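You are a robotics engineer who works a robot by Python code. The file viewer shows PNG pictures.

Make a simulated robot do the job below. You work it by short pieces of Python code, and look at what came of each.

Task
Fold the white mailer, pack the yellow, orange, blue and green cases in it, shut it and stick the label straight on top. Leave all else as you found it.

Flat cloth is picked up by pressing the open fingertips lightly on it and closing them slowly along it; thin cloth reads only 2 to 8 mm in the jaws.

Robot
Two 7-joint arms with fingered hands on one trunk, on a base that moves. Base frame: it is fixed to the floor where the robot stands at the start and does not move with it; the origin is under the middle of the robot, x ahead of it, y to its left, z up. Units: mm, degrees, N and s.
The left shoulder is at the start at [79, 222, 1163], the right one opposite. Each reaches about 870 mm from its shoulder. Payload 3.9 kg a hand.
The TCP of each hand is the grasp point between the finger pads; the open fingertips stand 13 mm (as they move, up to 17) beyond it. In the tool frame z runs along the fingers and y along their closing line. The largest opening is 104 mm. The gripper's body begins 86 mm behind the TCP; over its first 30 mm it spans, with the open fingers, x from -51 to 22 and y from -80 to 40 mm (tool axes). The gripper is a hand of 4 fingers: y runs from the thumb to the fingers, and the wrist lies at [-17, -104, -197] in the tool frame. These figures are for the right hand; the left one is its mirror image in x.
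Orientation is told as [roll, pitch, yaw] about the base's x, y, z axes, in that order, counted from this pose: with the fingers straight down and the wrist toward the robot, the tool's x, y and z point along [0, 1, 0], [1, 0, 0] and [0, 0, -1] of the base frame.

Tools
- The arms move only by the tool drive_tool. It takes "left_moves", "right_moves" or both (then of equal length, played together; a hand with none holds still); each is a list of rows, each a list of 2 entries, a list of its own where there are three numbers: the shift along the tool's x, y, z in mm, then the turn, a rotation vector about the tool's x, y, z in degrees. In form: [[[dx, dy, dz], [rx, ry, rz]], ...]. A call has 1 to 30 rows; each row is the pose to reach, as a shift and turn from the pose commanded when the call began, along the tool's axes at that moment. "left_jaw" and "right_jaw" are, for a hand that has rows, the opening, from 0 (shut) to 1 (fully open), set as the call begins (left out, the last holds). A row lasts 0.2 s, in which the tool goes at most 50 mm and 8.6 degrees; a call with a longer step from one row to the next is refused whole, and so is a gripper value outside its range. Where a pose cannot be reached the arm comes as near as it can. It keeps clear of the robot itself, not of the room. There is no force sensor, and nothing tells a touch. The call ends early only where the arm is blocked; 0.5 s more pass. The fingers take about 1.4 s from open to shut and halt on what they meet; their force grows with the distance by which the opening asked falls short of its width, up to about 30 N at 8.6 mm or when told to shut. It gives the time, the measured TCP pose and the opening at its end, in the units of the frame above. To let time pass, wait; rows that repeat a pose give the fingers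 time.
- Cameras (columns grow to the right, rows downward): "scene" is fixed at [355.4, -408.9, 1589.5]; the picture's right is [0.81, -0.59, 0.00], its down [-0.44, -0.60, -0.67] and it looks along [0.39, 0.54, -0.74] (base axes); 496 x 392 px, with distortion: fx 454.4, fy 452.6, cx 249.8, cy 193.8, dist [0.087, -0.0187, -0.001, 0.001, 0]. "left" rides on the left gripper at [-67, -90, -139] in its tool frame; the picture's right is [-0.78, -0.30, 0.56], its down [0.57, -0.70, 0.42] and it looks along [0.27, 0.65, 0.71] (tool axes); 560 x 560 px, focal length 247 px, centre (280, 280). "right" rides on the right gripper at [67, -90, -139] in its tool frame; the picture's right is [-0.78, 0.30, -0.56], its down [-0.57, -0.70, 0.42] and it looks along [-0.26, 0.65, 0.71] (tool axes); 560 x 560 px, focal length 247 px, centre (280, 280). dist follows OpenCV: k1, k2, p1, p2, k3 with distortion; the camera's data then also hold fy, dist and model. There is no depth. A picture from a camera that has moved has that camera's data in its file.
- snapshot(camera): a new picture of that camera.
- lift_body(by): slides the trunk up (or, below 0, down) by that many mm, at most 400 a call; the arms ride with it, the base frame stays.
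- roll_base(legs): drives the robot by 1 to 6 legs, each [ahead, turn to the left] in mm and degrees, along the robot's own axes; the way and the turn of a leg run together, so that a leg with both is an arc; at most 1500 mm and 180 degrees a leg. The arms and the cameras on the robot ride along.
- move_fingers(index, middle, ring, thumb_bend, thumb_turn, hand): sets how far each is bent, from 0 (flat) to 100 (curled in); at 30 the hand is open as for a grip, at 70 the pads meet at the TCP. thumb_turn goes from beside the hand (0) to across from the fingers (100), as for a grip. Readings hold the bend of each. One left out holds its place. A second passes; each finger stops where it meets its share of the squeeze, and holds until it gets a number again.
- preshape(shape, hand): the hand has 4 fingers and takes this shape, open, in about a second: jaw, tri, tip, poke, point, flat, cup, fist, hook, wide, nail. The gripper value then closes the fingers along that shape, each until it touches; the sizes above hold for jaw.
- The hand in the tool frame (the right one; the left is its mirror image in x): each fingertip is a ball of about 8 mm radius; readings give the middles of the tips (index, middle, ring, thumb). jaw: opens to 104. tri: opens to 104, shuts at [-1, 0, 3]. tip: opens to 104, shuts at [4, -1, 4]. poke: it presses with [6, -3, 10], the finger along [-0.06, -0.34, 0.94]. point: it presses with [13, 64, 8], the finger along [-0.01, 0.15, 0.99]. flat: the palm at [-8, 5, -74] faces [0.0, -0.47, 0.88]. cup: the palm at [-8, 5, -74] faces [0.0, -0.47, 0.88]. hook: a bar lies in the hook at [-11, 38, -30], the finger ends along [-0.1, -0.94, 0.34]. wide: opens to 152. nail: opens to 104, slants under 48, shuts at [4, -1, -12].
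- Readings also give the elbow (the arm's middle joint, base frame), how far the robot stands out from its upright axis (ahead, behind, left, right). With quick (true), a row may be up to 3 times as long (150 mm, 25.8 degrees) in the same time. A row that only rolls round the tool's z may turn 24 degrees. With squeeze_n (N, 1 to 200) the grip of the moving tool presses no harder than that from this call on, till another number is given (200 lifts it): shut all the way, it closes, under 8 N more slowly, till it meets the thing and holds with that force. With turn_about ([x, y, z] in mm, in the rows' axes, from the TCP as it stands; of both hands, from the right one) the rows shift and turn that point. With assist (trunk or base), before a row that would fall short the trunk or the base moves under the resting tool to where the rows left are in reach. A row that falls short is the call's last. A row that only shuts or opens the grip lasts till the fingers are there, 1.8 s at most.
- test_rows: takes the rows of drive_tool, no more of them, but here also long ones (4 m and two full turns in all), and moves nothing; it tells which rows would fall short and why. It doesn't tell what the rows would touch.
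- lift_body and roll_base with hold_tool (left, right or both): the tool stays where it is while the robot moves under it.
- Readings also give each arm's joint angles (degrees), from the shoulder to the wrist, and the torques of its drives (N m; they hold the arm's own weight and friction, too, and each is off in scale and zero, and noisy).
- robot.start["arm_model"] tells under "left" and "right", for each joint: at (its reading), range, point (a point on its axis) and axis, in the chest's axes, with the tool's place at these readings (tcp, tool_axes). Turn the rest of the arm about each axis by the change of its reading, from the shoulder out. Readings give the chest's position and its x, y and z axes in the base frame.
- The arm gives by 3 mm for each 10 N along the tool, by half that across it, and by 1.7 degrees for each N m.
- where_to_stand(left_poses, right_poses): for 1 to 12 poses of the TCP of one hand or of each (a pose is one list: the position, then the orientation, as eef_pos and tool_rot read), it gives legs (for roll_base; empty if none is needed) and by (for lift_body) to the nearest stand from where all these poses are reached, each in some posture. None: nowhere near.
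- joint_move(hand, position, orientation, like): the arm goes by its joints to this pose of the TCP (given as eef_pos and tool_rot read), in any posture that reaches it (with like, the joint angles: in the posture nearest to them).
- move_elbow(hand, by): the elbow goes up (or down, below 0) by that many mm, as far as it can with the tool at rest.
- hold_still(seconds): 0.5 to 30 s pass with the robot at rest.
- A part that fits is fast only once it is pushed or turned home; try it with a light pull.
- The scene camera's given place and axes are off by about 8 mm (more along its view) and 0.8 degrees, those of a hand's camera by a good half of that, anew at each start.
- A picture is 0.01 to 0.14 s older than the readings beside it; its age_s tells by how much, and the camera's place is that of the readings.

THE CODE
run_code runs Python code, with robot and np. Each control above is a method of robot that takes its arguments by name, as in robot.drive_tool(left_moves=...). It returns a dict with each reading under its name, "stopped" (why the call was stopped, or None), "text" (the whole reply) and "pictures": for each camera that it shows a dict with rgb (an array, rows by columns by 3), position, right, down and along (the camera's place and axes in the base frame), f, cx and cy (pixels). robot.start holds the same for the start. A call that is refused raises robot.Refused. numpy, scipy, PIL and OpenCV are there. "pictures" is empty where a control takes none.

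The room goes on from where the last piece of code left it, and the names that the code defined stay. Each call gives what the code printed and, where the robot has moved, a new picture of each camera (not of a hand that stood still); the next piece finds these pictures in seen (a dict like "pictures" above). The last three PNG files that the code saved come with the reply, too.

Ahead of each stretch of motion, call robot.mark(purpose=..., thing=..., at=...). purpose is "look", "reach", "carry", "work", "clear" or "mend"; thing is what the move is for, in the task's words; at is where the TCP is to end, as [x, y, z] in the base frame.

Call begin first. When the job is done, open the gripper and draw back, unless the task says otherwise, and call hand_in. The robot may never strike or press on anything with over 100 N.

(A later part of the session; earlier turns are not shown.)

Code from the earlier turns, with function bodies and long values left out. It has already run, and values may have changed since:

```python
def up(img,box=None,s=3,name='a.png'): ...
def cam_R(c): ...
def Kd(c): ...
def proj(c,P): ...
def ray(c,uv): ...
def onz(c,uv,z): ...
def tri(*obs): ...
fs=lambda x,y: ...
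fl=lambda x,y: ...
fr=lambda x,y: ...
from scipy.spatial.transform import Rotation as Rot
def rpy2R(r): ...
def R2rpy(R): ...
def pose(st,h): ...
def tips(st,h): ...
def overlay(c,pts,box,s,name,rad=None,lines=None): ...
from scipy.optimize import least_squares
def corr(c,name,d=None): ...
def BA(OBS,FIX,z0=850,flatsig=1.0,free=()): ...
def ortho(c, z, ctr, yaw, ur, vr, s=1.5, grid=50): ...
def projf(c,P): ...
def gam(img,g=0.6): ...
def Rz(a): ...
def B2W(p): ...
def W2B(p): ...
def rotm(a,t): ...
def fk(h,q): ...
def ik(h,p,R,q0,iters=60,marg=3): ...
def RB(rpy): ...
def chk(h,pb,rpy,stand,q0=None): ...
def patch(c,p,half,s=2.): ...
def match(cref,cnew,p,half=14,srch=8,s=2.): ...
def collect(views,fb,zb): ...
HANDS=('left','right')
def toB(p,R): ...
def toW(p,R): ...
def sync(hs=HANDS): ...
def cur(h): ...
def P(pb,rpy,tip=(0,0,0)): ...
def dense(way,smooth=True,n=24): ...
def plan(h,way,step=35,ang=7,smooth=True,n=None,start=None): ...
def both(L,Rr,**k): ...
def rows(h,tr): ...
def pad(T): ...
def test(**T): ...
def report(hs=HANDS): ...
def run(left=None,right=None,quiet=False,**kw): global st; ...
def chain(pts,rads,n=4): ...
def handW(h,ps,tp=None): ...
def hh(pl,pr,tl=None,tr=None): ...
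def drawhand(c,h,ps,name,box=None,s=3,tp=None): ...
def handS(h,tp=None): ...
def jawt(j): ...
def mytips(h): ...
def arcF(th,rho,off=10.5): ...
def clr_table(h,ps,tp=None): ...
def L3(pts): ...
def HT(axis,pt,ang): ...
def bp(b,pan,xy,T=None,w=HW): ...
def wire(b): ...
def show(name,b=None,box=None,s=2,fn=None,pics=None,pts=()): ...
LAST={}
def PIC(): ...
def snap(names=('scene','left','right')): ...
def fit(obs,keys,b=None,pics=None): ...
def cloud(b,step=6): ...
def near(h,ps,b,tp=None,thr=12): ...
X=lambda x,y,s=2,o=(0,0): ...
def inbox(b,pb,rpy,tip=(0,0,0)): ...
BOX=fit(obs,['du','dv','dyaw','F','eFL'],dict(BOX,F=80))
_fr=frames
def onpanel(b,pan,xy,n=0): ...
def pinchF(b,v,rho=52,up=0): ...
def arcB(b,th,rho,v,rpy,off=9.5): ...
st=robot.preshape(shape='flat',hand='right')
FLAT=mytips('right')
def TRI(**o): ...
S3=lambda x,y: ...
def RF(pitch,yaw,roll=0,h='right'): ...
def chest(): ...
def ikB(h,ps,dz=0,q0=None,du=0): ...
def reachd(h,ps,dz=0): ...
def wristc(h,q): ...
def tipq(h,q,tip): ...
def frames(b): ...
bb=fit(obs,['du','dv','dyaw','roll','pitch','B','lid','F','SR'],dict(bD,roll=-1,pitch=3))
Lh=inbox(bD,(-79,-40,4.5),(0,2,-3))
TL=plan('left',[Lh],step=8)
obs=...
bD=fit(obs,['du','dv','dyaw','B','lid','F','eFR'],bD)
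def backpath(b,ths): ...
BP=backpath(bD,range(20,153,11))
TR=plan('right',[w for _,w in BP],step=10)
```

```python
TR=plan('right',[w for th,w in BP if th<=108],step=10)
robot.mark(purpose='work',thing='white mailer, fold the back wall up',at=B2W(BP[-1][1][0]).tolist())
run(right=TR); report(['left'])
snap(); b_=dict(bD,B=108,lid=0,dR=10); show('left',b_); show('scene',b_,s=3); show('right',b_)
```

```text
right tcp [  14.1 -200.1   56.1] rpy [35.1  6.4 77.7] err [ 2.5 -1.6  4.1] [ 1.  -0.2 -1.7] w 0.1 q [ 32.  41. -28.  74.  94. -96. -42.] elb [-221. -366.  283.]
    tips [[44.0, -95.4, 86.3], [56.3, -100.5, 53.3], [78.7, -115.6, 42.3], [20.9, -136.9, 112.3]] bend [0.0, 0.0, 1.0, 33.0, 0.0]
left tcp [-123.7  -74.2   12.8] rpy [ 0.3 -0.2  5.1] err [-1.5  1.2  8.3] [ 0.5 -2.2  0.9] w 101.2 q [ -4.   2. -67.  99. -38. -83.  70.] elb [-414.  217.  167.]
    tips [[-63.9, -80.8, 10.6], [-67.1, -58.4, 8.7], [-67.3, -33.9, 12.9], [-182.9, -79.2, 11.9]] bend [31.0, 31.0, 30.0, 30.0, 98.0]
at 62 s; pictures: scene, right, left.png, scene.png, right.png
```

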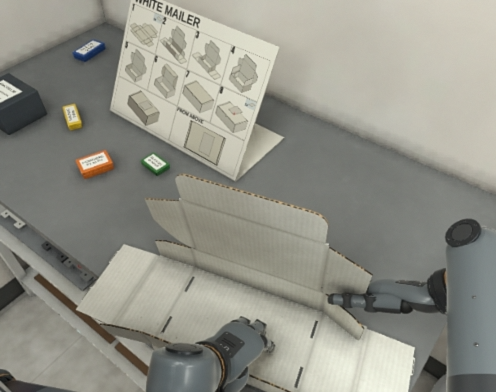

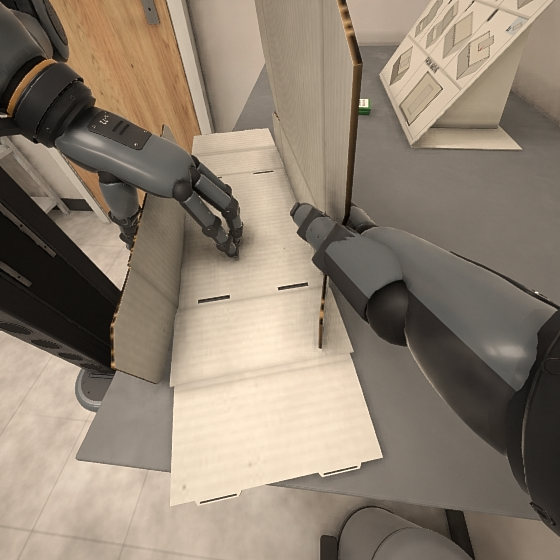

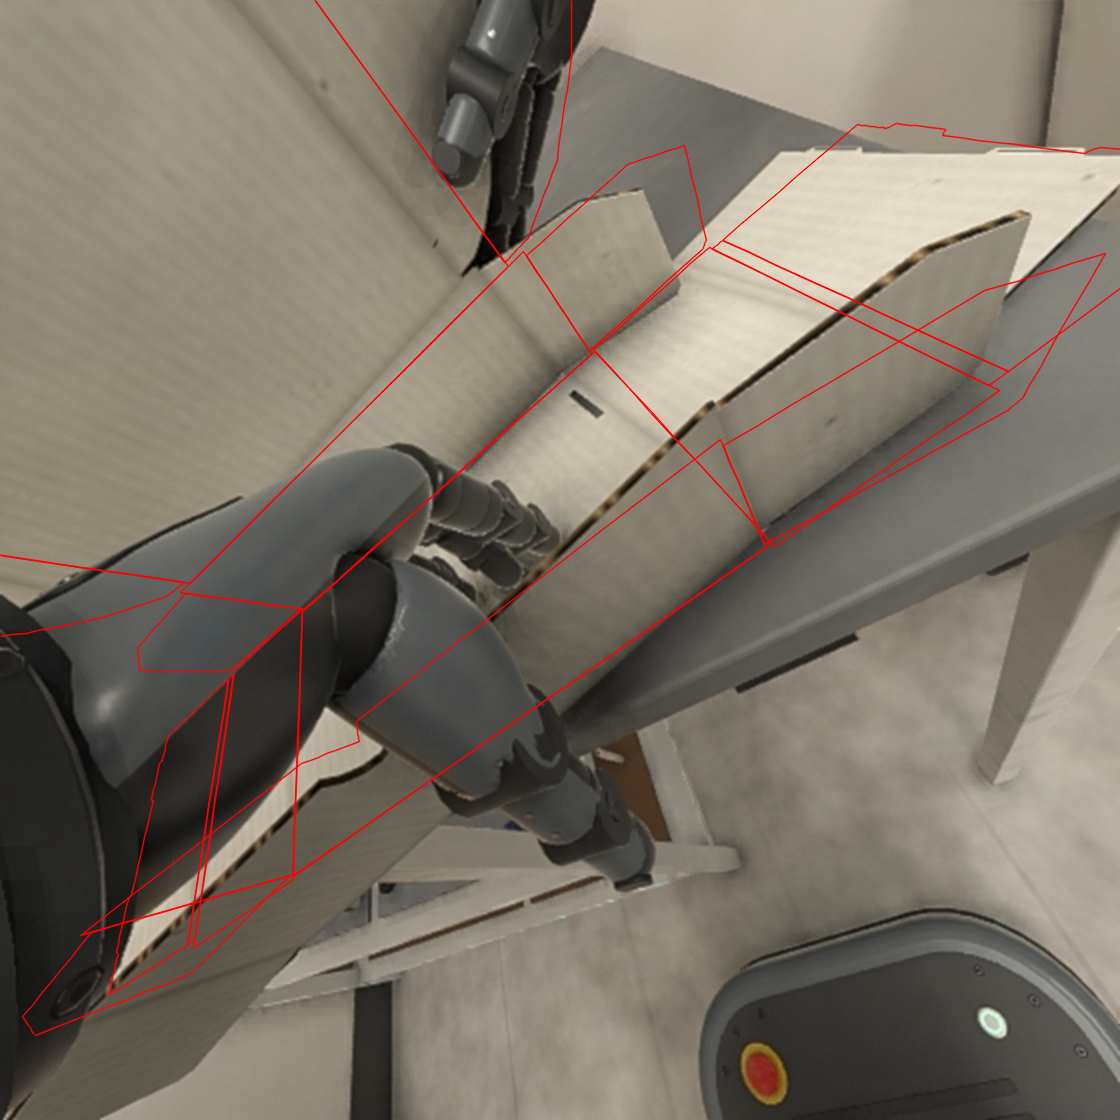

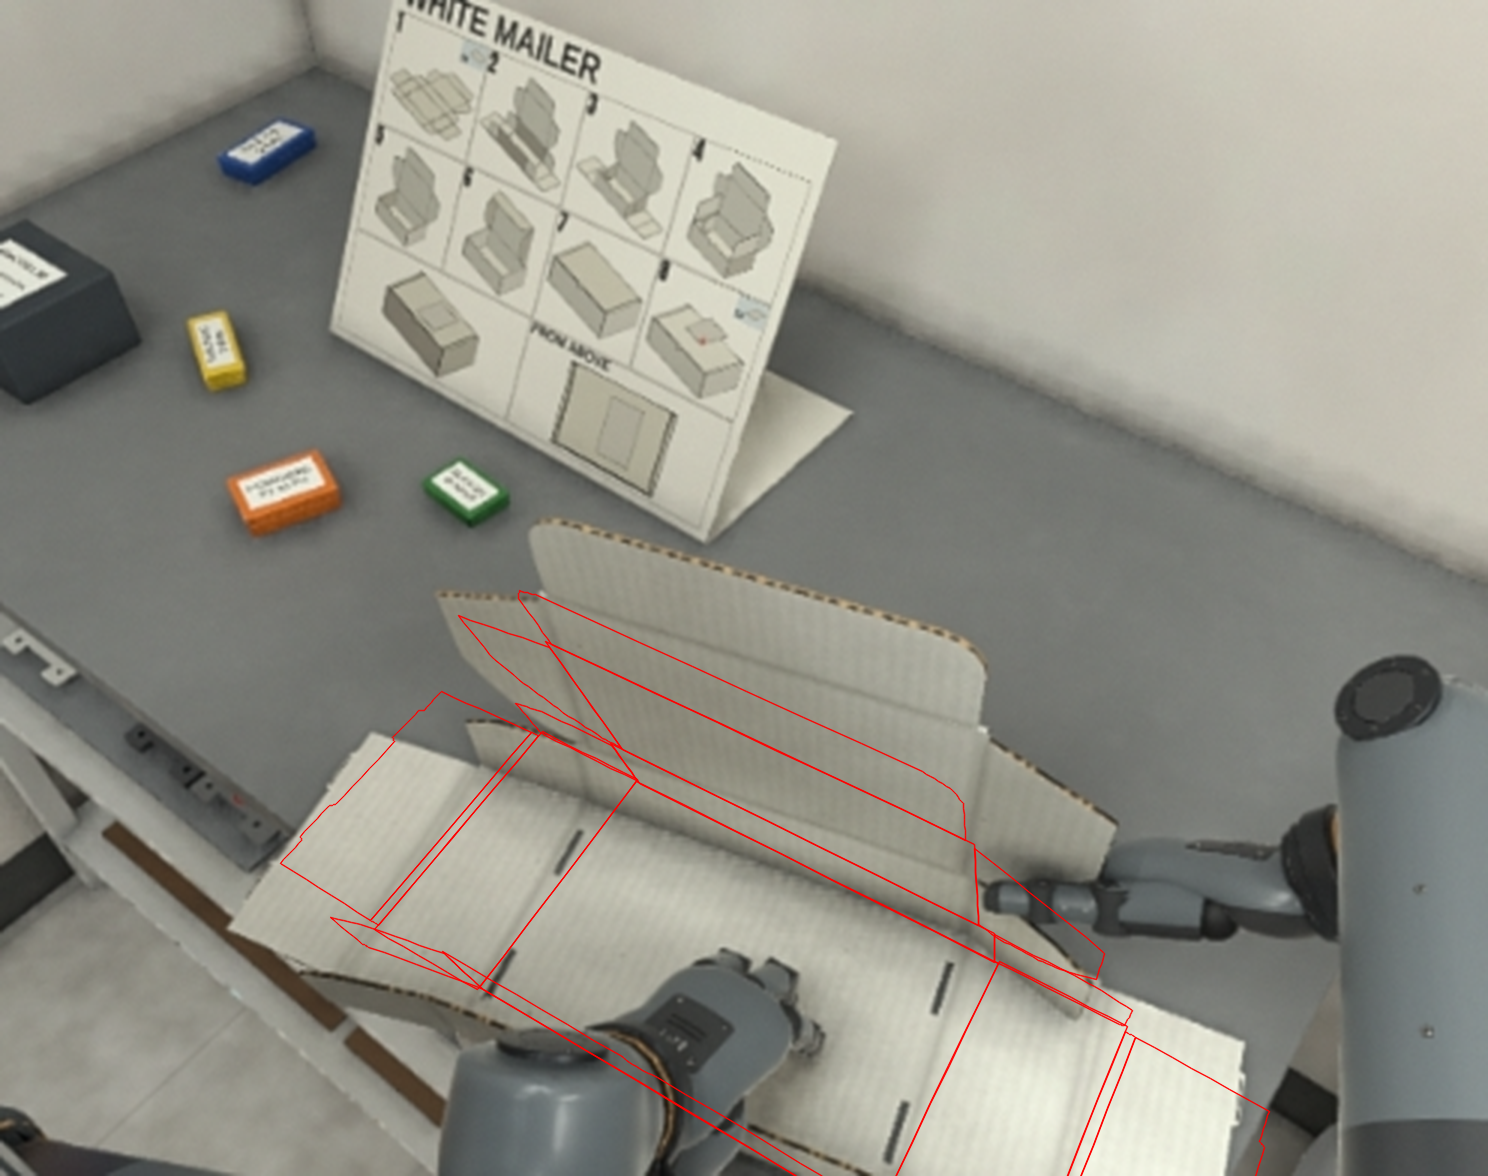

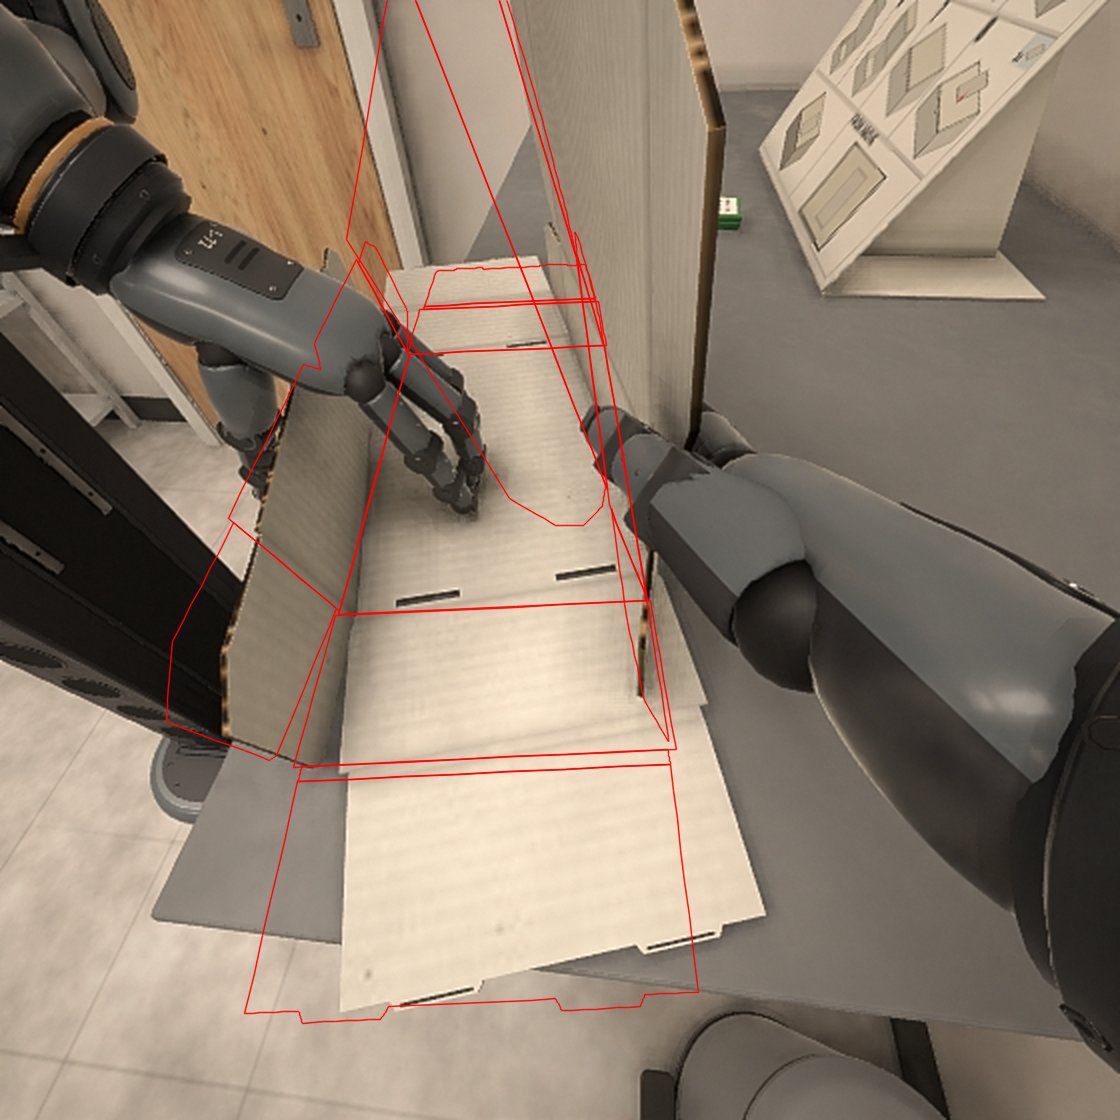

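```python
obs=[('scene','base',(59.7,-119),S3(951,963)),('scene','base',(26.5,-119),S3(935,1014)),('scene','base',(59.7,119),S3(580,831)),('scene','base',(26.5,119),S3(557,874)),('scene','base',(-59.7,119),S3(487,996)),('right','base',(59.7,-119),X(615,568)),('right','base',(26.5,-119),X(557,577)),('right','base',(-59.7,-119),X(397,603)),('right','base',(59.7,119),X(546,343)),
('left','base',(59.7,-119),X(573,395)),('left','base',(26.5,-119),X(601,414)),('left','F',(-157,-122.7),X(712,403)),('right','iR',(76,-280),X(766,914)),('right','iR',(-76,-280),X(341,1012)),('scene','iL',(76,280),S3(372,732)),
('scene','lid',(315,114),S3(541,592)),('scene','lid',(315,-114),S3(984,729)),('left','lid',(157,-114),X(465,273)),('scene','eBL',(138.5,199.5),S3(466,721)),('scene','eBR',(138.5,-199.5),S3(1090,985)),('left','eBR',(138.5,-199.5),X(640,190)),('right','eBR',(138.5,-199.5),X(641,694)),
('scene','dR',(286,-180),S3(1117,825)),('right','dR',(227,-180),X(716,126)),('scene','dL',(286,180),S3(437,594))]
bU=fit(obs,['du','dv','dyaw','B','lid','F','eBR','dR','pitch'],dict(bD,B=100,lid=0,dR=0,dyaw=14))
print(near('right',toB(*pose(st,'right')),bU,mytips('right'),8))
G=np.linalg.inv(frames(bU)['base'])
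for h in HANDS: print(h,(np.c_[W2B(tips(st,h)),np.ones(4)]@G.T)[:,:3].round(1).tolist())
print(st['right_fingertips']); show('right',bU); show('left',bU)
```

```text
{'du': -59.1, 'dv': -18.0, 'dyaw': 14.0, 'B': 106.1, 'lid': -4.8, 'F': 83.4, 'eBR': 13.0, 'dR': -93.9, 'pitch': 4.8} res [  1.6  -1.2   0.8  -0.5   1.9  -4.1   1.1  -3.2   0.4  -0.6  -0.8  -5.4  -2.6  -4.   -2.7  -1.4   1.4  -6.6  -4.8 -10.5  -2.9  -6.2   0.4  -0.5   0.6   4.2
  -9.9   0.3   2.1  -5.1 -12.6  18.5  -6.2  26.1  -1.   -4.5  -2.2   1.    4.4   3.9   6.3 -15.1  -6.6 -20.8 -39.2 -42.9  25.1  29.3 -11.   12.7]
{'idx-dR': 2}
left [[-19.2, -59.8, 5.5], [-17.0, -37.3, 3.4], [-11.1, -13.5, 7.1], [-133.8, -29.4, 16.3]]
right [[87.9, -100.0, 72.5], [95.8, -108.0, 38.8], [112.9, -128.1, 26.3], [57.6, -134.8, 101.2]]
[[18.6, 104.7, -38.4], [-11.1, 106.0, -18.9], [-38.6, 97.3, -23.5], [41.8, 56.5, -47.5]]
at 62 s; pictures: right.png, left.png
```

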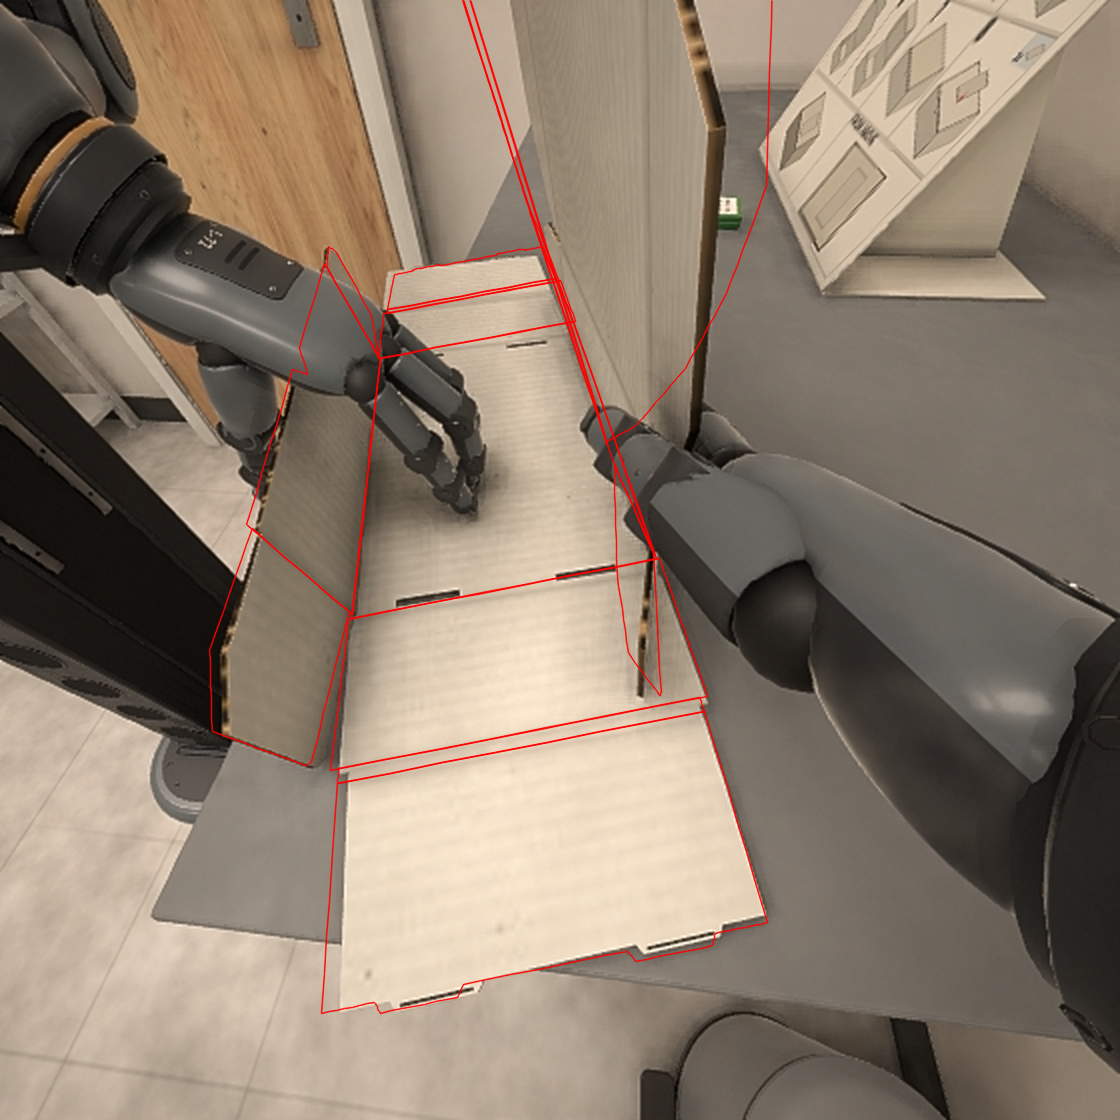

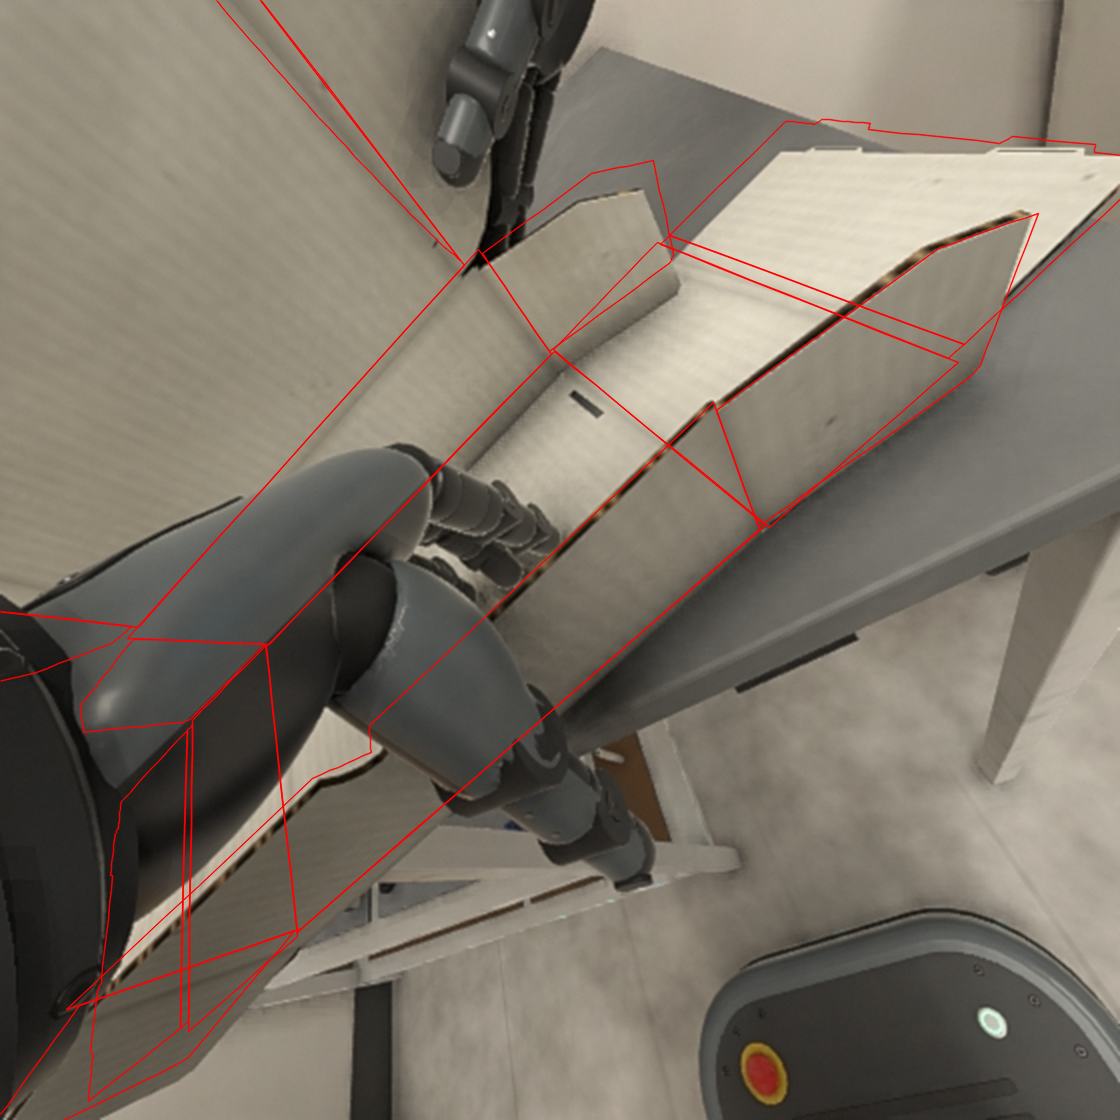

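```python
def fit(obs,keys,b=None,pics=None):
    b=dict(b or BOX); pics=pics or LAST; C={n:corr(pics[n],n) for n in {o[0] for o in obs}}
    def f(x):
        bb=dict(b); bb.update(zip(keys,x)); T=frames(bb)
        return np.concatenate([projf(C[n],B2W(bp(bb,pan,xy,T))[None])[0]-np.array(uv) for n,pan,xy,uv in obs])
    s=least_squares(f,[b.get(k,0)+1e-3 for k in keys],loss='soft_l1',f_scale=1.5); b.update(zip(keys,map(float,s.x)))
    print({k:round(b[k],1) for k in keys},'res',np.round(np.linalg.norm(s.fun.reshape(-1,2),axis=1),1)); return b
bU=fit(obs,['du','dv','dyaw','B','lid','F','eBR','dR'],dict(bD,B=100,lid=0,dR=0,dyaw=14))
print(near('right',toB(*pose(st,'right')),bU,mytips('right'),8))
def inb(b,pts):
    G=np.linalg.inv(frames(b)['base']); pts=np.atleast_2d(pts); return (np.c_[pts,np.ones(len(pts))]@G.T)[:,:3]
for h in HANDS: print(h,inb(bU,W2B(tips(st,h))).round(1).tolist())
print(st['right_joint torques'])
show('right',bU); show('left',bU)
```

```text
{'du': -59.8, 'dv': -16.7, 'dyaw': 15.1, 'B': 97.7, 'lid': -0.9, 'F': 77.5, 'eBR': 20.0, 'dR': 1.7} res [  0.2   0.4   0.8   0.1   1.2   1.2   0.9   1.    0.5   2.5   0.9   1.5   2.1   2.3   0.8   0.7   2.2   3.2   0.1   1.7   2.3  23.6   4.3 143.1   1. ]
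{'mid-B': 7, 'idx-B': 5, 'idx-lid': 1, 'mid-eBR': 7, 'thumb-dR': 4, 'idx-dR': -3, 'palm-dR': 7}
left [[-20.7, -60.8, 10.6], [-17.9, -38.3, 8.7], [-11.8, -14.6, 12.9], [-135.2, -28.2, 11.9]]
right [[79.7, -103.0, 86.3], [90.2, -111.1, 53.3], [107.9, -131.6, 42.3], [46.5, -137.1, 112.3]]
[9.52, 6.49, 3.16, 5.02, 0.17, -2.62, -0.43]
at 62 s; pictures: right.png, left.png
```

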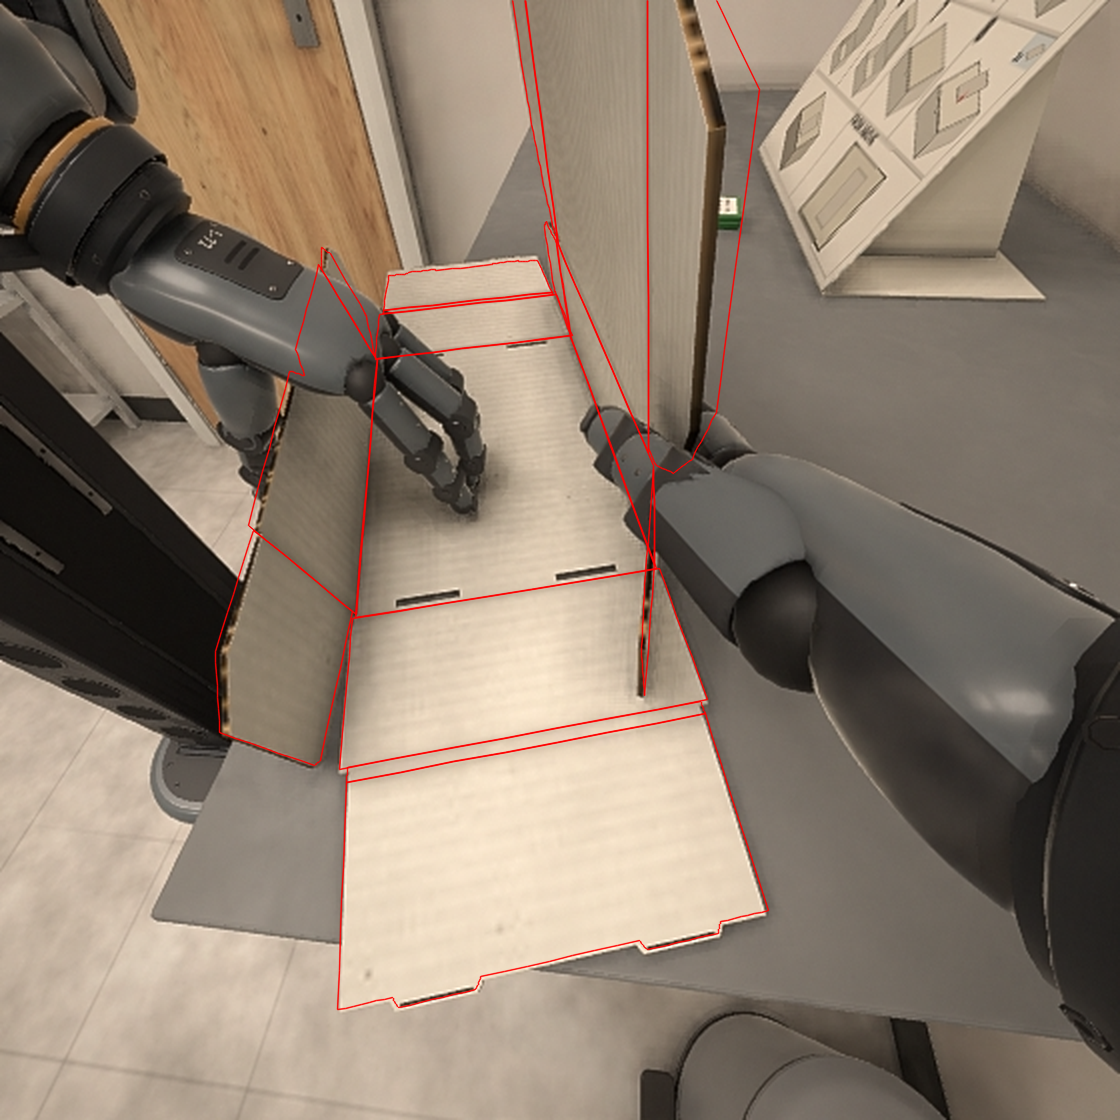

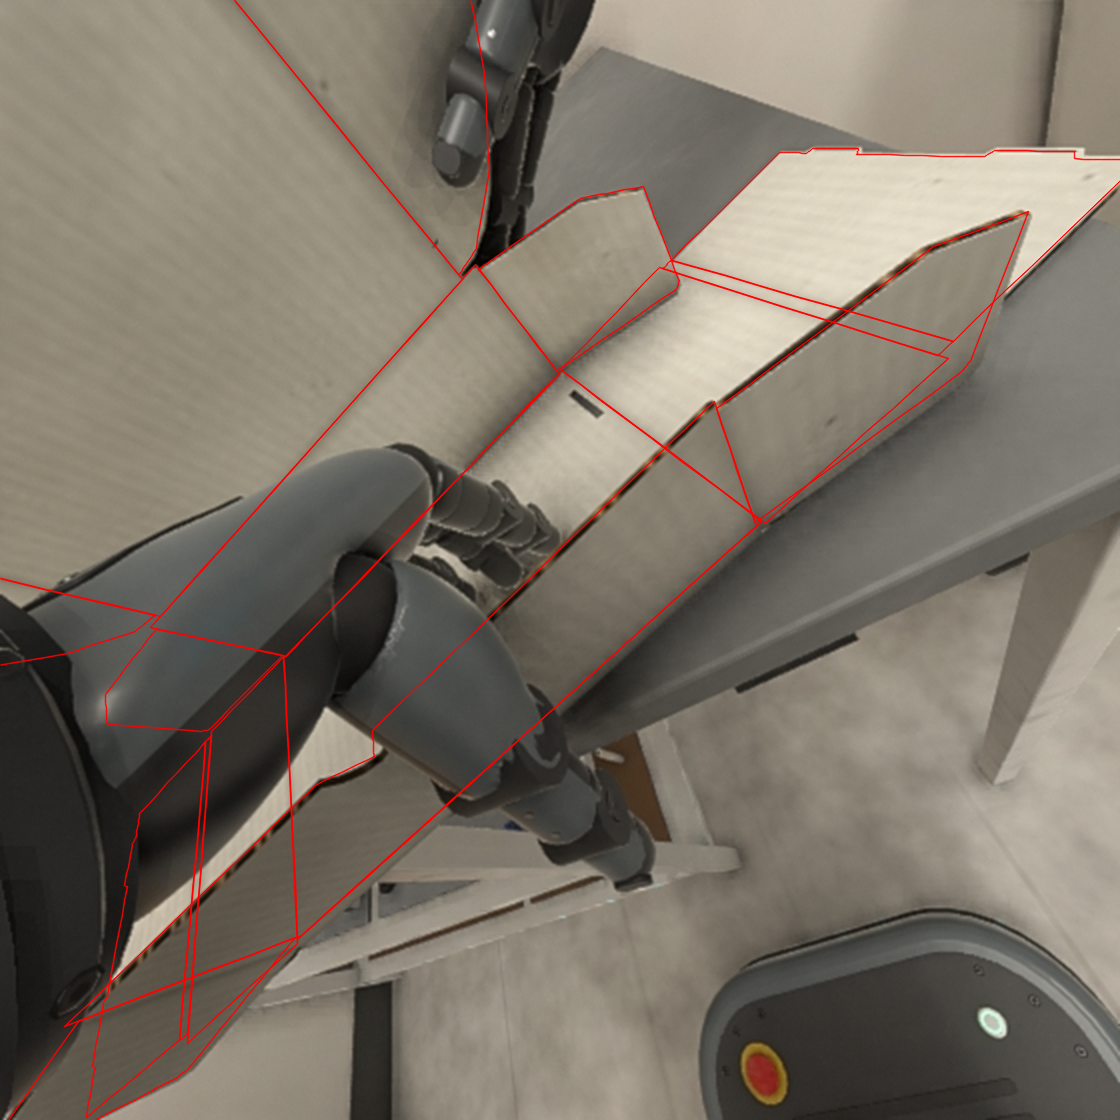

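```python
def rotabout(ps,b,axis,pt,ang,shift=(0,0,0)):
    G=frames(b)['base']; M=HT(axis,pt,ang); M[:3,3]+=shift; M=G@M@np.linalg.inv(G)
    return M[:3,:3]@ps[0]+M[:3,3],M[:3,:3]@ps[1]
R98=cur('right'); tpR=mytips('right')
W=[rotabout(R98,bU,(0,-1,0),(81,0,1),a) for a in range(6,61,6)]
for a,w in zip(range(6,61,6),W):
    b_=dict(bU,B=min(98+a,146),lid=min(0,128-min(98+a,146)),eBR=0)
    print(98+a,near('right',w,b_,tpR,5),hh(cur('left'),w,None,tpR),clr_table('right',w,tpR),near('left',cur('left'),b_,None,0).keys())
test(right=W)
```

```text
104 {'mid-B': 2, 'idx-B': -2, 'idx-lid': -4, 'mid-eBR': 3, 'idx-dR': -5, 'palm-dR': 5} (np.float64(89.2), 'idx', 'idx') (30.7, 'ring') dict_keys(['mid-base', 'ring-base', 'idx-base', 'thumb-F'])
110 {'mid-B': 2, 'idx-B': -2, 'idx-lid': -4, 'mid-eBR': 3, 'idx-dR': -5, 'palm-dR': 5} (np.float64(81.6), 'idx', 'idx') (32.5, 'ring') dict_keys(['mid-base', 'ring-base', 'idx-base', 'thumb-F'])
116 {'mid-B': 2, 'idx-B': -2, 'idx-lid': -4, 'mid-eBR': 3, 'idx-dR': -5, 'palm-dR': 5} (np.float64(74.0), 'idx', 'idx') (33.8, 'ring') dict_keys(['mid-base', 'ring-base', 'idx-base', 'thumb-F'])
122 {'mid-B': 2, 'idx-B': -2, 'idx-lid': -4, 'mid-eBR': 3, 'idx-dR': -5, 'palm-dR': 5} (np.float64(66.4), 'idx', 'idx') (34.7, 'ring') dict_keys(['mid-base', 'ring-base', 'idx-base', 'thumb-F'])
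128 {'mid-B': 2, 'idx-B': -2, 'idx-lid': -4, 'mid-eBR': 3, 'idx-dR': -5, 'palm-dR': 5} (np.float64(59.0), 'idx', 'idx') (35.1, 'ring') dict_keys(['mid-base', 'ring-base', 'idx-base', 'thumb-F'])
134 {'mid-B': 2, 'idx-B': -2, 'idx-lid': -4, 'mid-eBR': 3, 'idx-dR': -8, 'palm-dR': 2} (np.float64(52.0), 'idx', 'idx') (33.1, 'mid') dict_keys(['mid-base', 'ring-base', 'idx-base', 'thumb-F'])
140 {'mid-B': 2, 'idx-B': -2, 'idx-lid': -5, 'mid-eBR': 3, 'idx-dR': -10, 'palm-dR': 1} (np.float64(45.6), 'idx', 'idx') (30.5, 'mid') dict_keys(['mid-base', 'ring-base', 'idx-base', 'thumb-F'])
146 {'mid-B': 2, 'idx-B': -2, 'idx-lid': -7, 'mid-eBR': 3, 'idx-dR': -11, 'palm-dR': 1} (np.float64(40.0), 'idx', 'idx') (27.4, 'mid') dict_keys(['mid-base', 'ring-base', 'idx-base', 'thumb-F', 'wrist-tuck'])
152 {'mid-B': -3, 'idx-B': -4, 'idx-lid': -5, 'mid-eBR': -4, 'mid-dR': 4, 'idx-dR': -4} (np.float64(35.6), 'idx', 'idx') (23.9, 'mid') dict_keys(['mid-base', 'ring-base', 'idx-base', 'thumb-F', 'wrist-tuck'])
158 {'mid-B': -9, 'idx-B': 3, 'idx-lid': 3, 'mid-eBR': -11, 'mid-dR': 4, 'idx-dR': 4} (np.float64(32.0), 'idx', 'idx') (13.1, 'thumb') dict_keys(['mid-base', 'ring-base', 'idx-base', 'thumb-F', 'wrist-tuck'])
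every row is in reach
right fingertips at the last pose, as now bent (base frame): [[611.0, -199.0, 884.0], [643.0, -188.0, 880.0], [669.0, -196.0, 890.0], [594.0, -248.0, 872.0]]
at 62 s; pictures: scene
```

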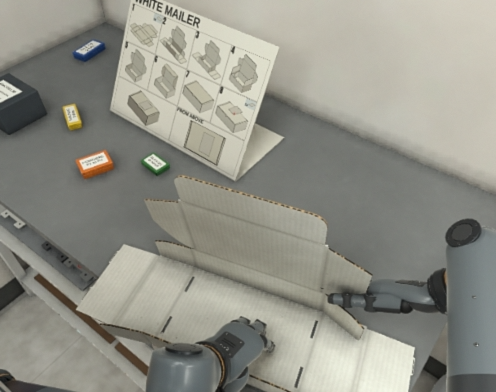

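```python
p,R=cur('left'); Lh2=(p+[0,0,-1.5],Rot.from_rotvec([-2,0,0],degrees=True).as_matrix()@R)
run(right=plan('right',W[:5],step=14,ang=4),left=[Lh2])
print(st['right_fingertips'],st['right_joint torques'],st['left_joint torques'])
snap(); b_=dict(bU,B=126,lid=0,eBR=5); show('left',b_); show('scene',b_,s=3); show('right',b_)
```

```text
left tcp [-122.   -75.8   12.9] rpy [-1.7 -0.2  4.4] err [ 0.1 -0.3  9.9] [ 0.5 -2.3  0.2] w 101.3 q [ -4.   2. -67. 100. -37. -81.  70.] elb [-418.  218.  168.]
    tips [[-62.3, -83.1, 11.2], [-59.2, -59.9, 9.9], [-65.2, -36.1, 11.8], [-181.3, -80.0, 12.0]] bend [31.0, 28.0, 30.0, 29.0, 98.0]
right tcp [  -6.1 -204.1   20. ] rpy [ 8.  -7.3 78.8] err [-0.8 -1.   4.6] [ 1.3 -0.4 -0.3] w 96.1 q [  9.  46. -19.  98.  89. -73. -60.] elb [-327. -408.  258.]
    tips [[-1.2, -119.0, 48.8], [27.3, -105.8, 50.5], [53.0, -119.8, 50.1], [-33.2, -150.4, 78.5]] bend [10.0, 0.0, 1.0, 32.0, 2.0]
[[14.2, 87.4, -16.0], [-11.1, 106.0, -18.9], [-38.6, 97.3, -23.5], [43.9, 54.4, -46.3]] [6.88, 8.92, 5.1, 3.19, -1.81, -1.04, -0.05] [0.17, -4.06, 0.36, 2.08, 2.29, -0.52, 0.07]
at 65 s; pictures: scene, right, left.png, scene.png, right.png
```

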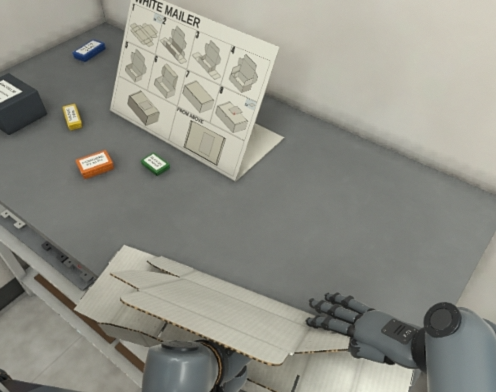

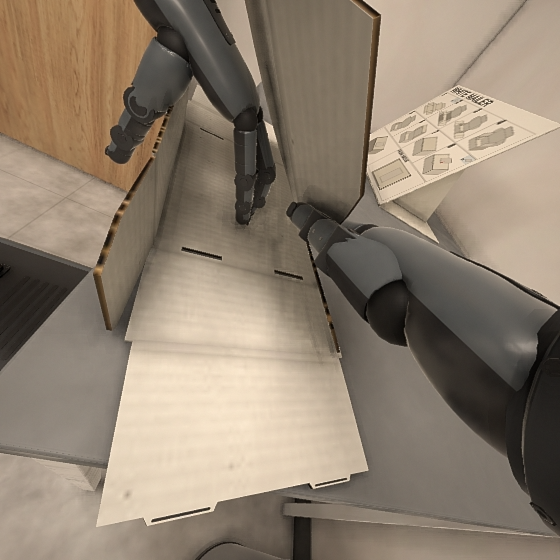

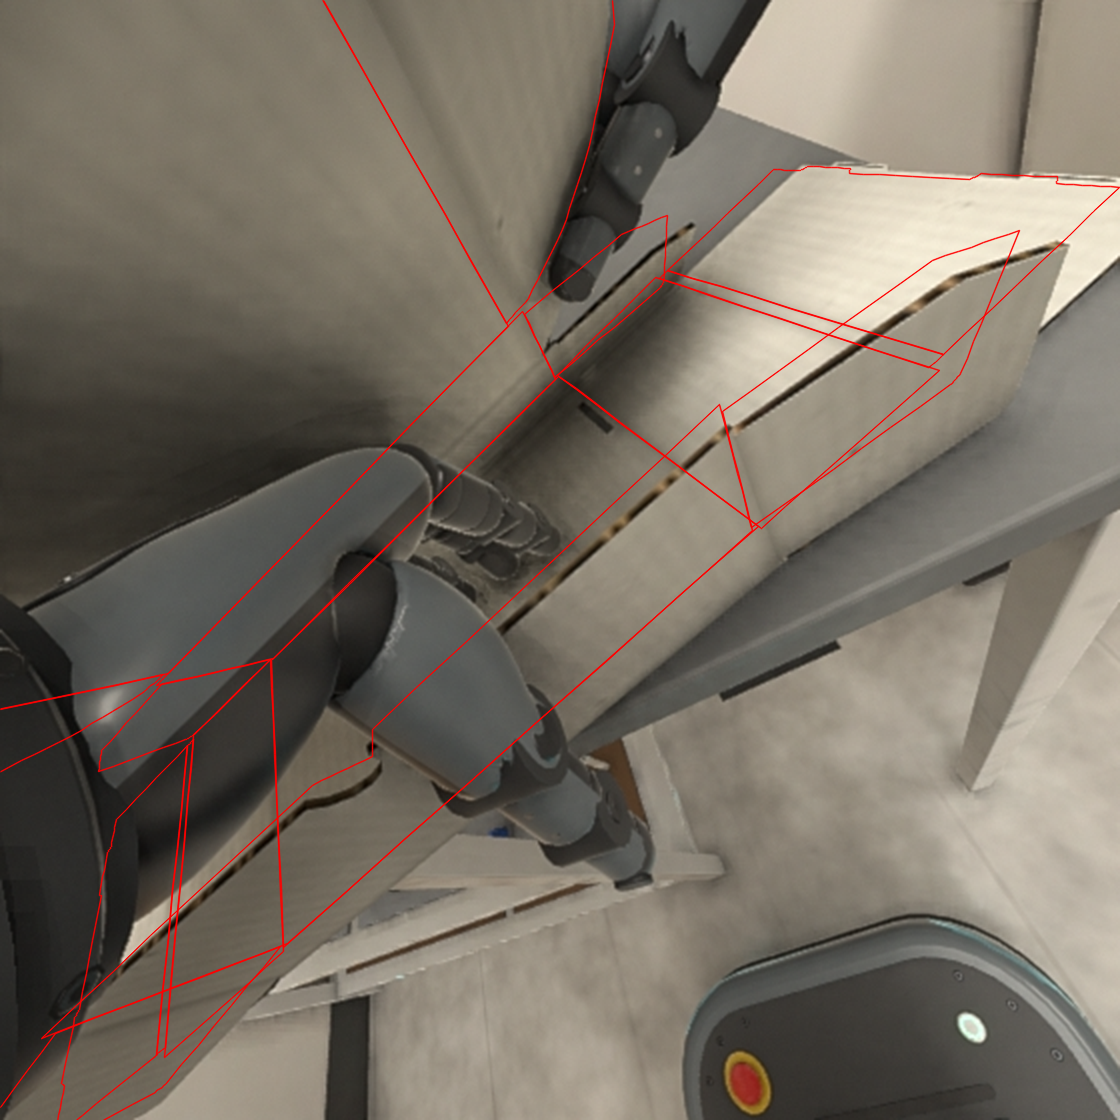

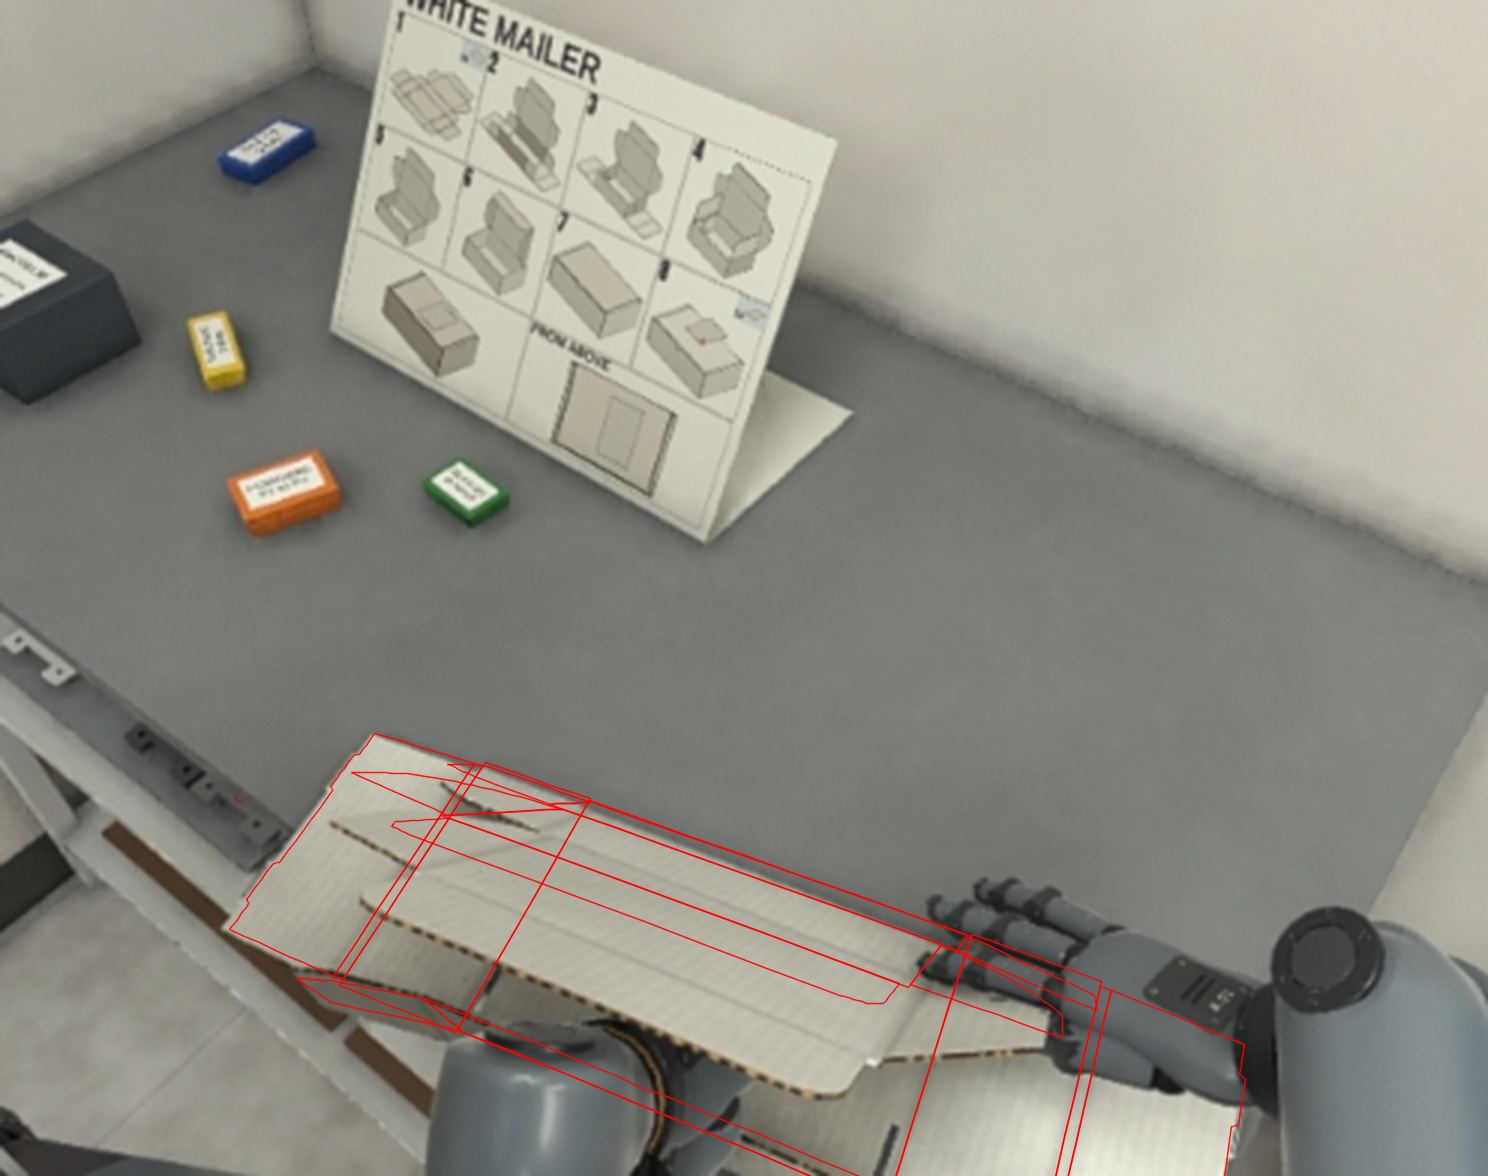

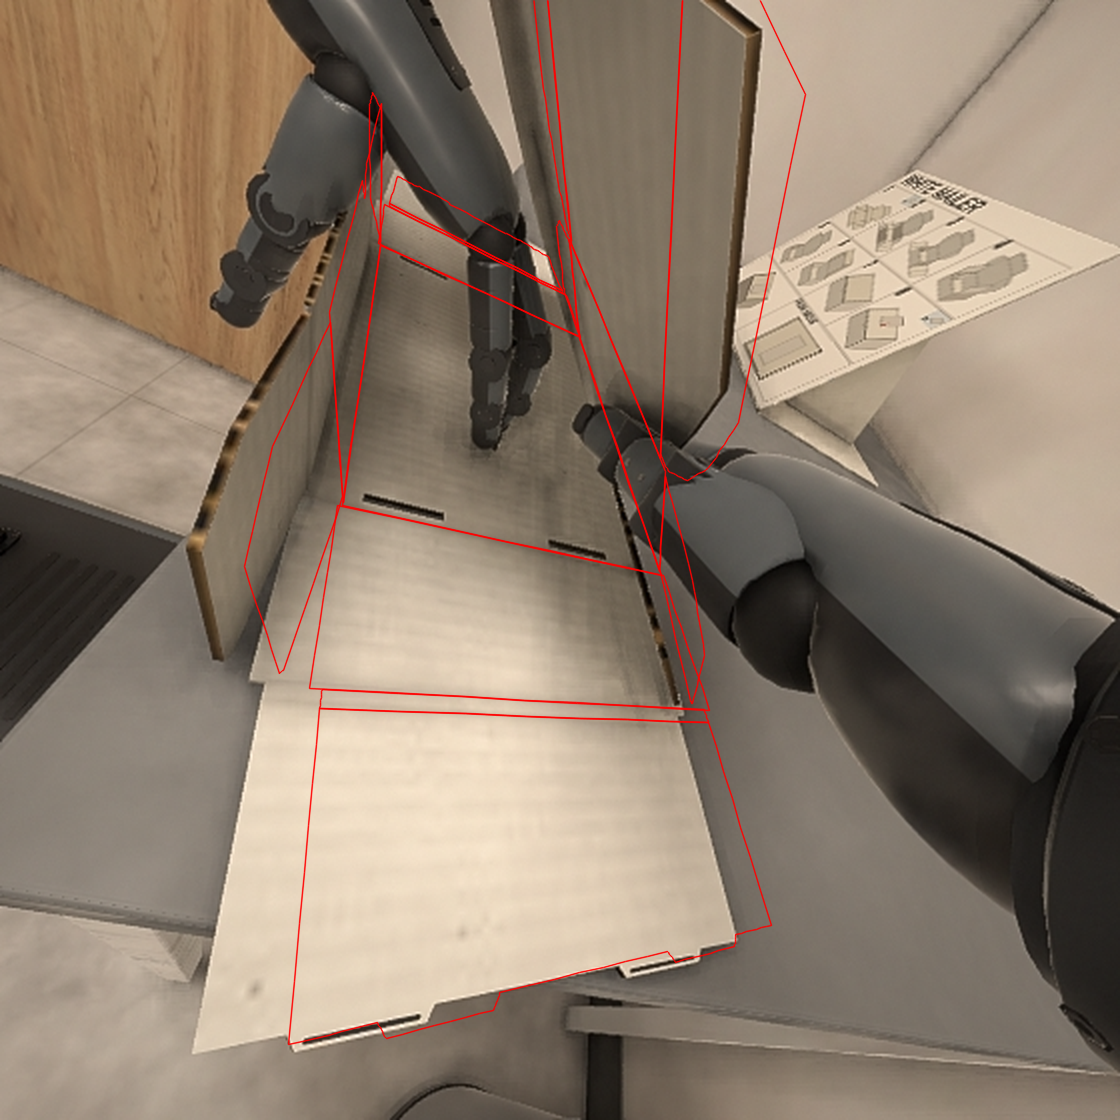

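```python
obs=[('right','base',(59.7,-119),X(604,556)),('right','base',(26.5,-119),X(549,543)),('right','base',(-59.7,-119),X(364,497)),('right','base',(-26.5,-119),X(443,517)),('right','base',(-59.7,119),X(402,256)),
('left','base',(59.7,-119),X(583,406)),('left','base',(26.5,-119),X(610,429)),('left','F',(-157,-122.7),X(727,428)),('right','iR',(76,-280),X(736,941)),('right','iR',(-76,-280),X(193,1053)),('scene','iL',(76,280),S3(372,733)),('scene','iL',(-76,280),S3(223,930)),
('scene','lid',(315,-114),S3(872,1063)),('left','B',(156.5,-122.7),X(547,346)),('scene','eBL',(138.5,199.5),S3(441,785)),('scene','B',(156.5,122.7),S3(535,828)),('left','eBR',(138.5,-199.5),X(692,225)),('right','eBR',(138.5,-199.5),X(677,704)),
('right','dR',(286,-180),X(755,36)),('right','dR',(227,-180),X(724,390)),('scene','dL',(286,180),S3(331,823))]
bV=fit(obs,['du','dv','dyaw','B','lid','F','eBR','dR','eBL'],dict(bU,B=138,lid=-5,dR=0,eBR=0,dyaw=12))
for h in HANDS: print(h,inb(bV,W2B(tips(st,h))).round(1).tolist())
print(near('right',toB(*pose(st,'right')),bV,mytips('right'),8),near('left',toB(*pose(st,'left')),bV,mytips('left'),12))
show('right',bV); show('scene',bV,box=(60,220,496,392),s=3)
```

```text
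{'du': -68.8, 'dv': -18.9, 'dyaw': 13.6, 'B': 138.2, 'lid': -10.0, 'F': 81.8, 'eBR': -2.9, 'dR': -21.2, 'eBL': -1.8} res [ 1.9  1.3  1.3  1.4  0.7  2.6  0.3  3.4  1.8  0.7  1.5  0.4  2.5  7.4  0.3  3.6  2.6 24.6  6.1  3.3  1.5]
left [[-8.7, -63.9, 11.2], [-0.2, -42.1, 9.9], [-0.5, -17.6, 11.8], [-123.6, -33.0, 12.0]]
right [[42.3, -113.1, 48.8], [73.2, -106.9, 50.5], [94.8, -126.6, 50.1], [3.9, -136.2, 78.5]]
{'idx-B': 1, 'idx-eBR': 5, 'thumb-dR': -2, 'idx-dR': 2} {'mid-base': 0, 'ring-base': 2, 'idx-base': 1, 'thumb-F': -9, 'mid-lid': 11, 'ring-lid': 9, 'palm-lid': 6, 'wrist-tuck': 4}
at 65 s; pictures: right.png, scene.png
```

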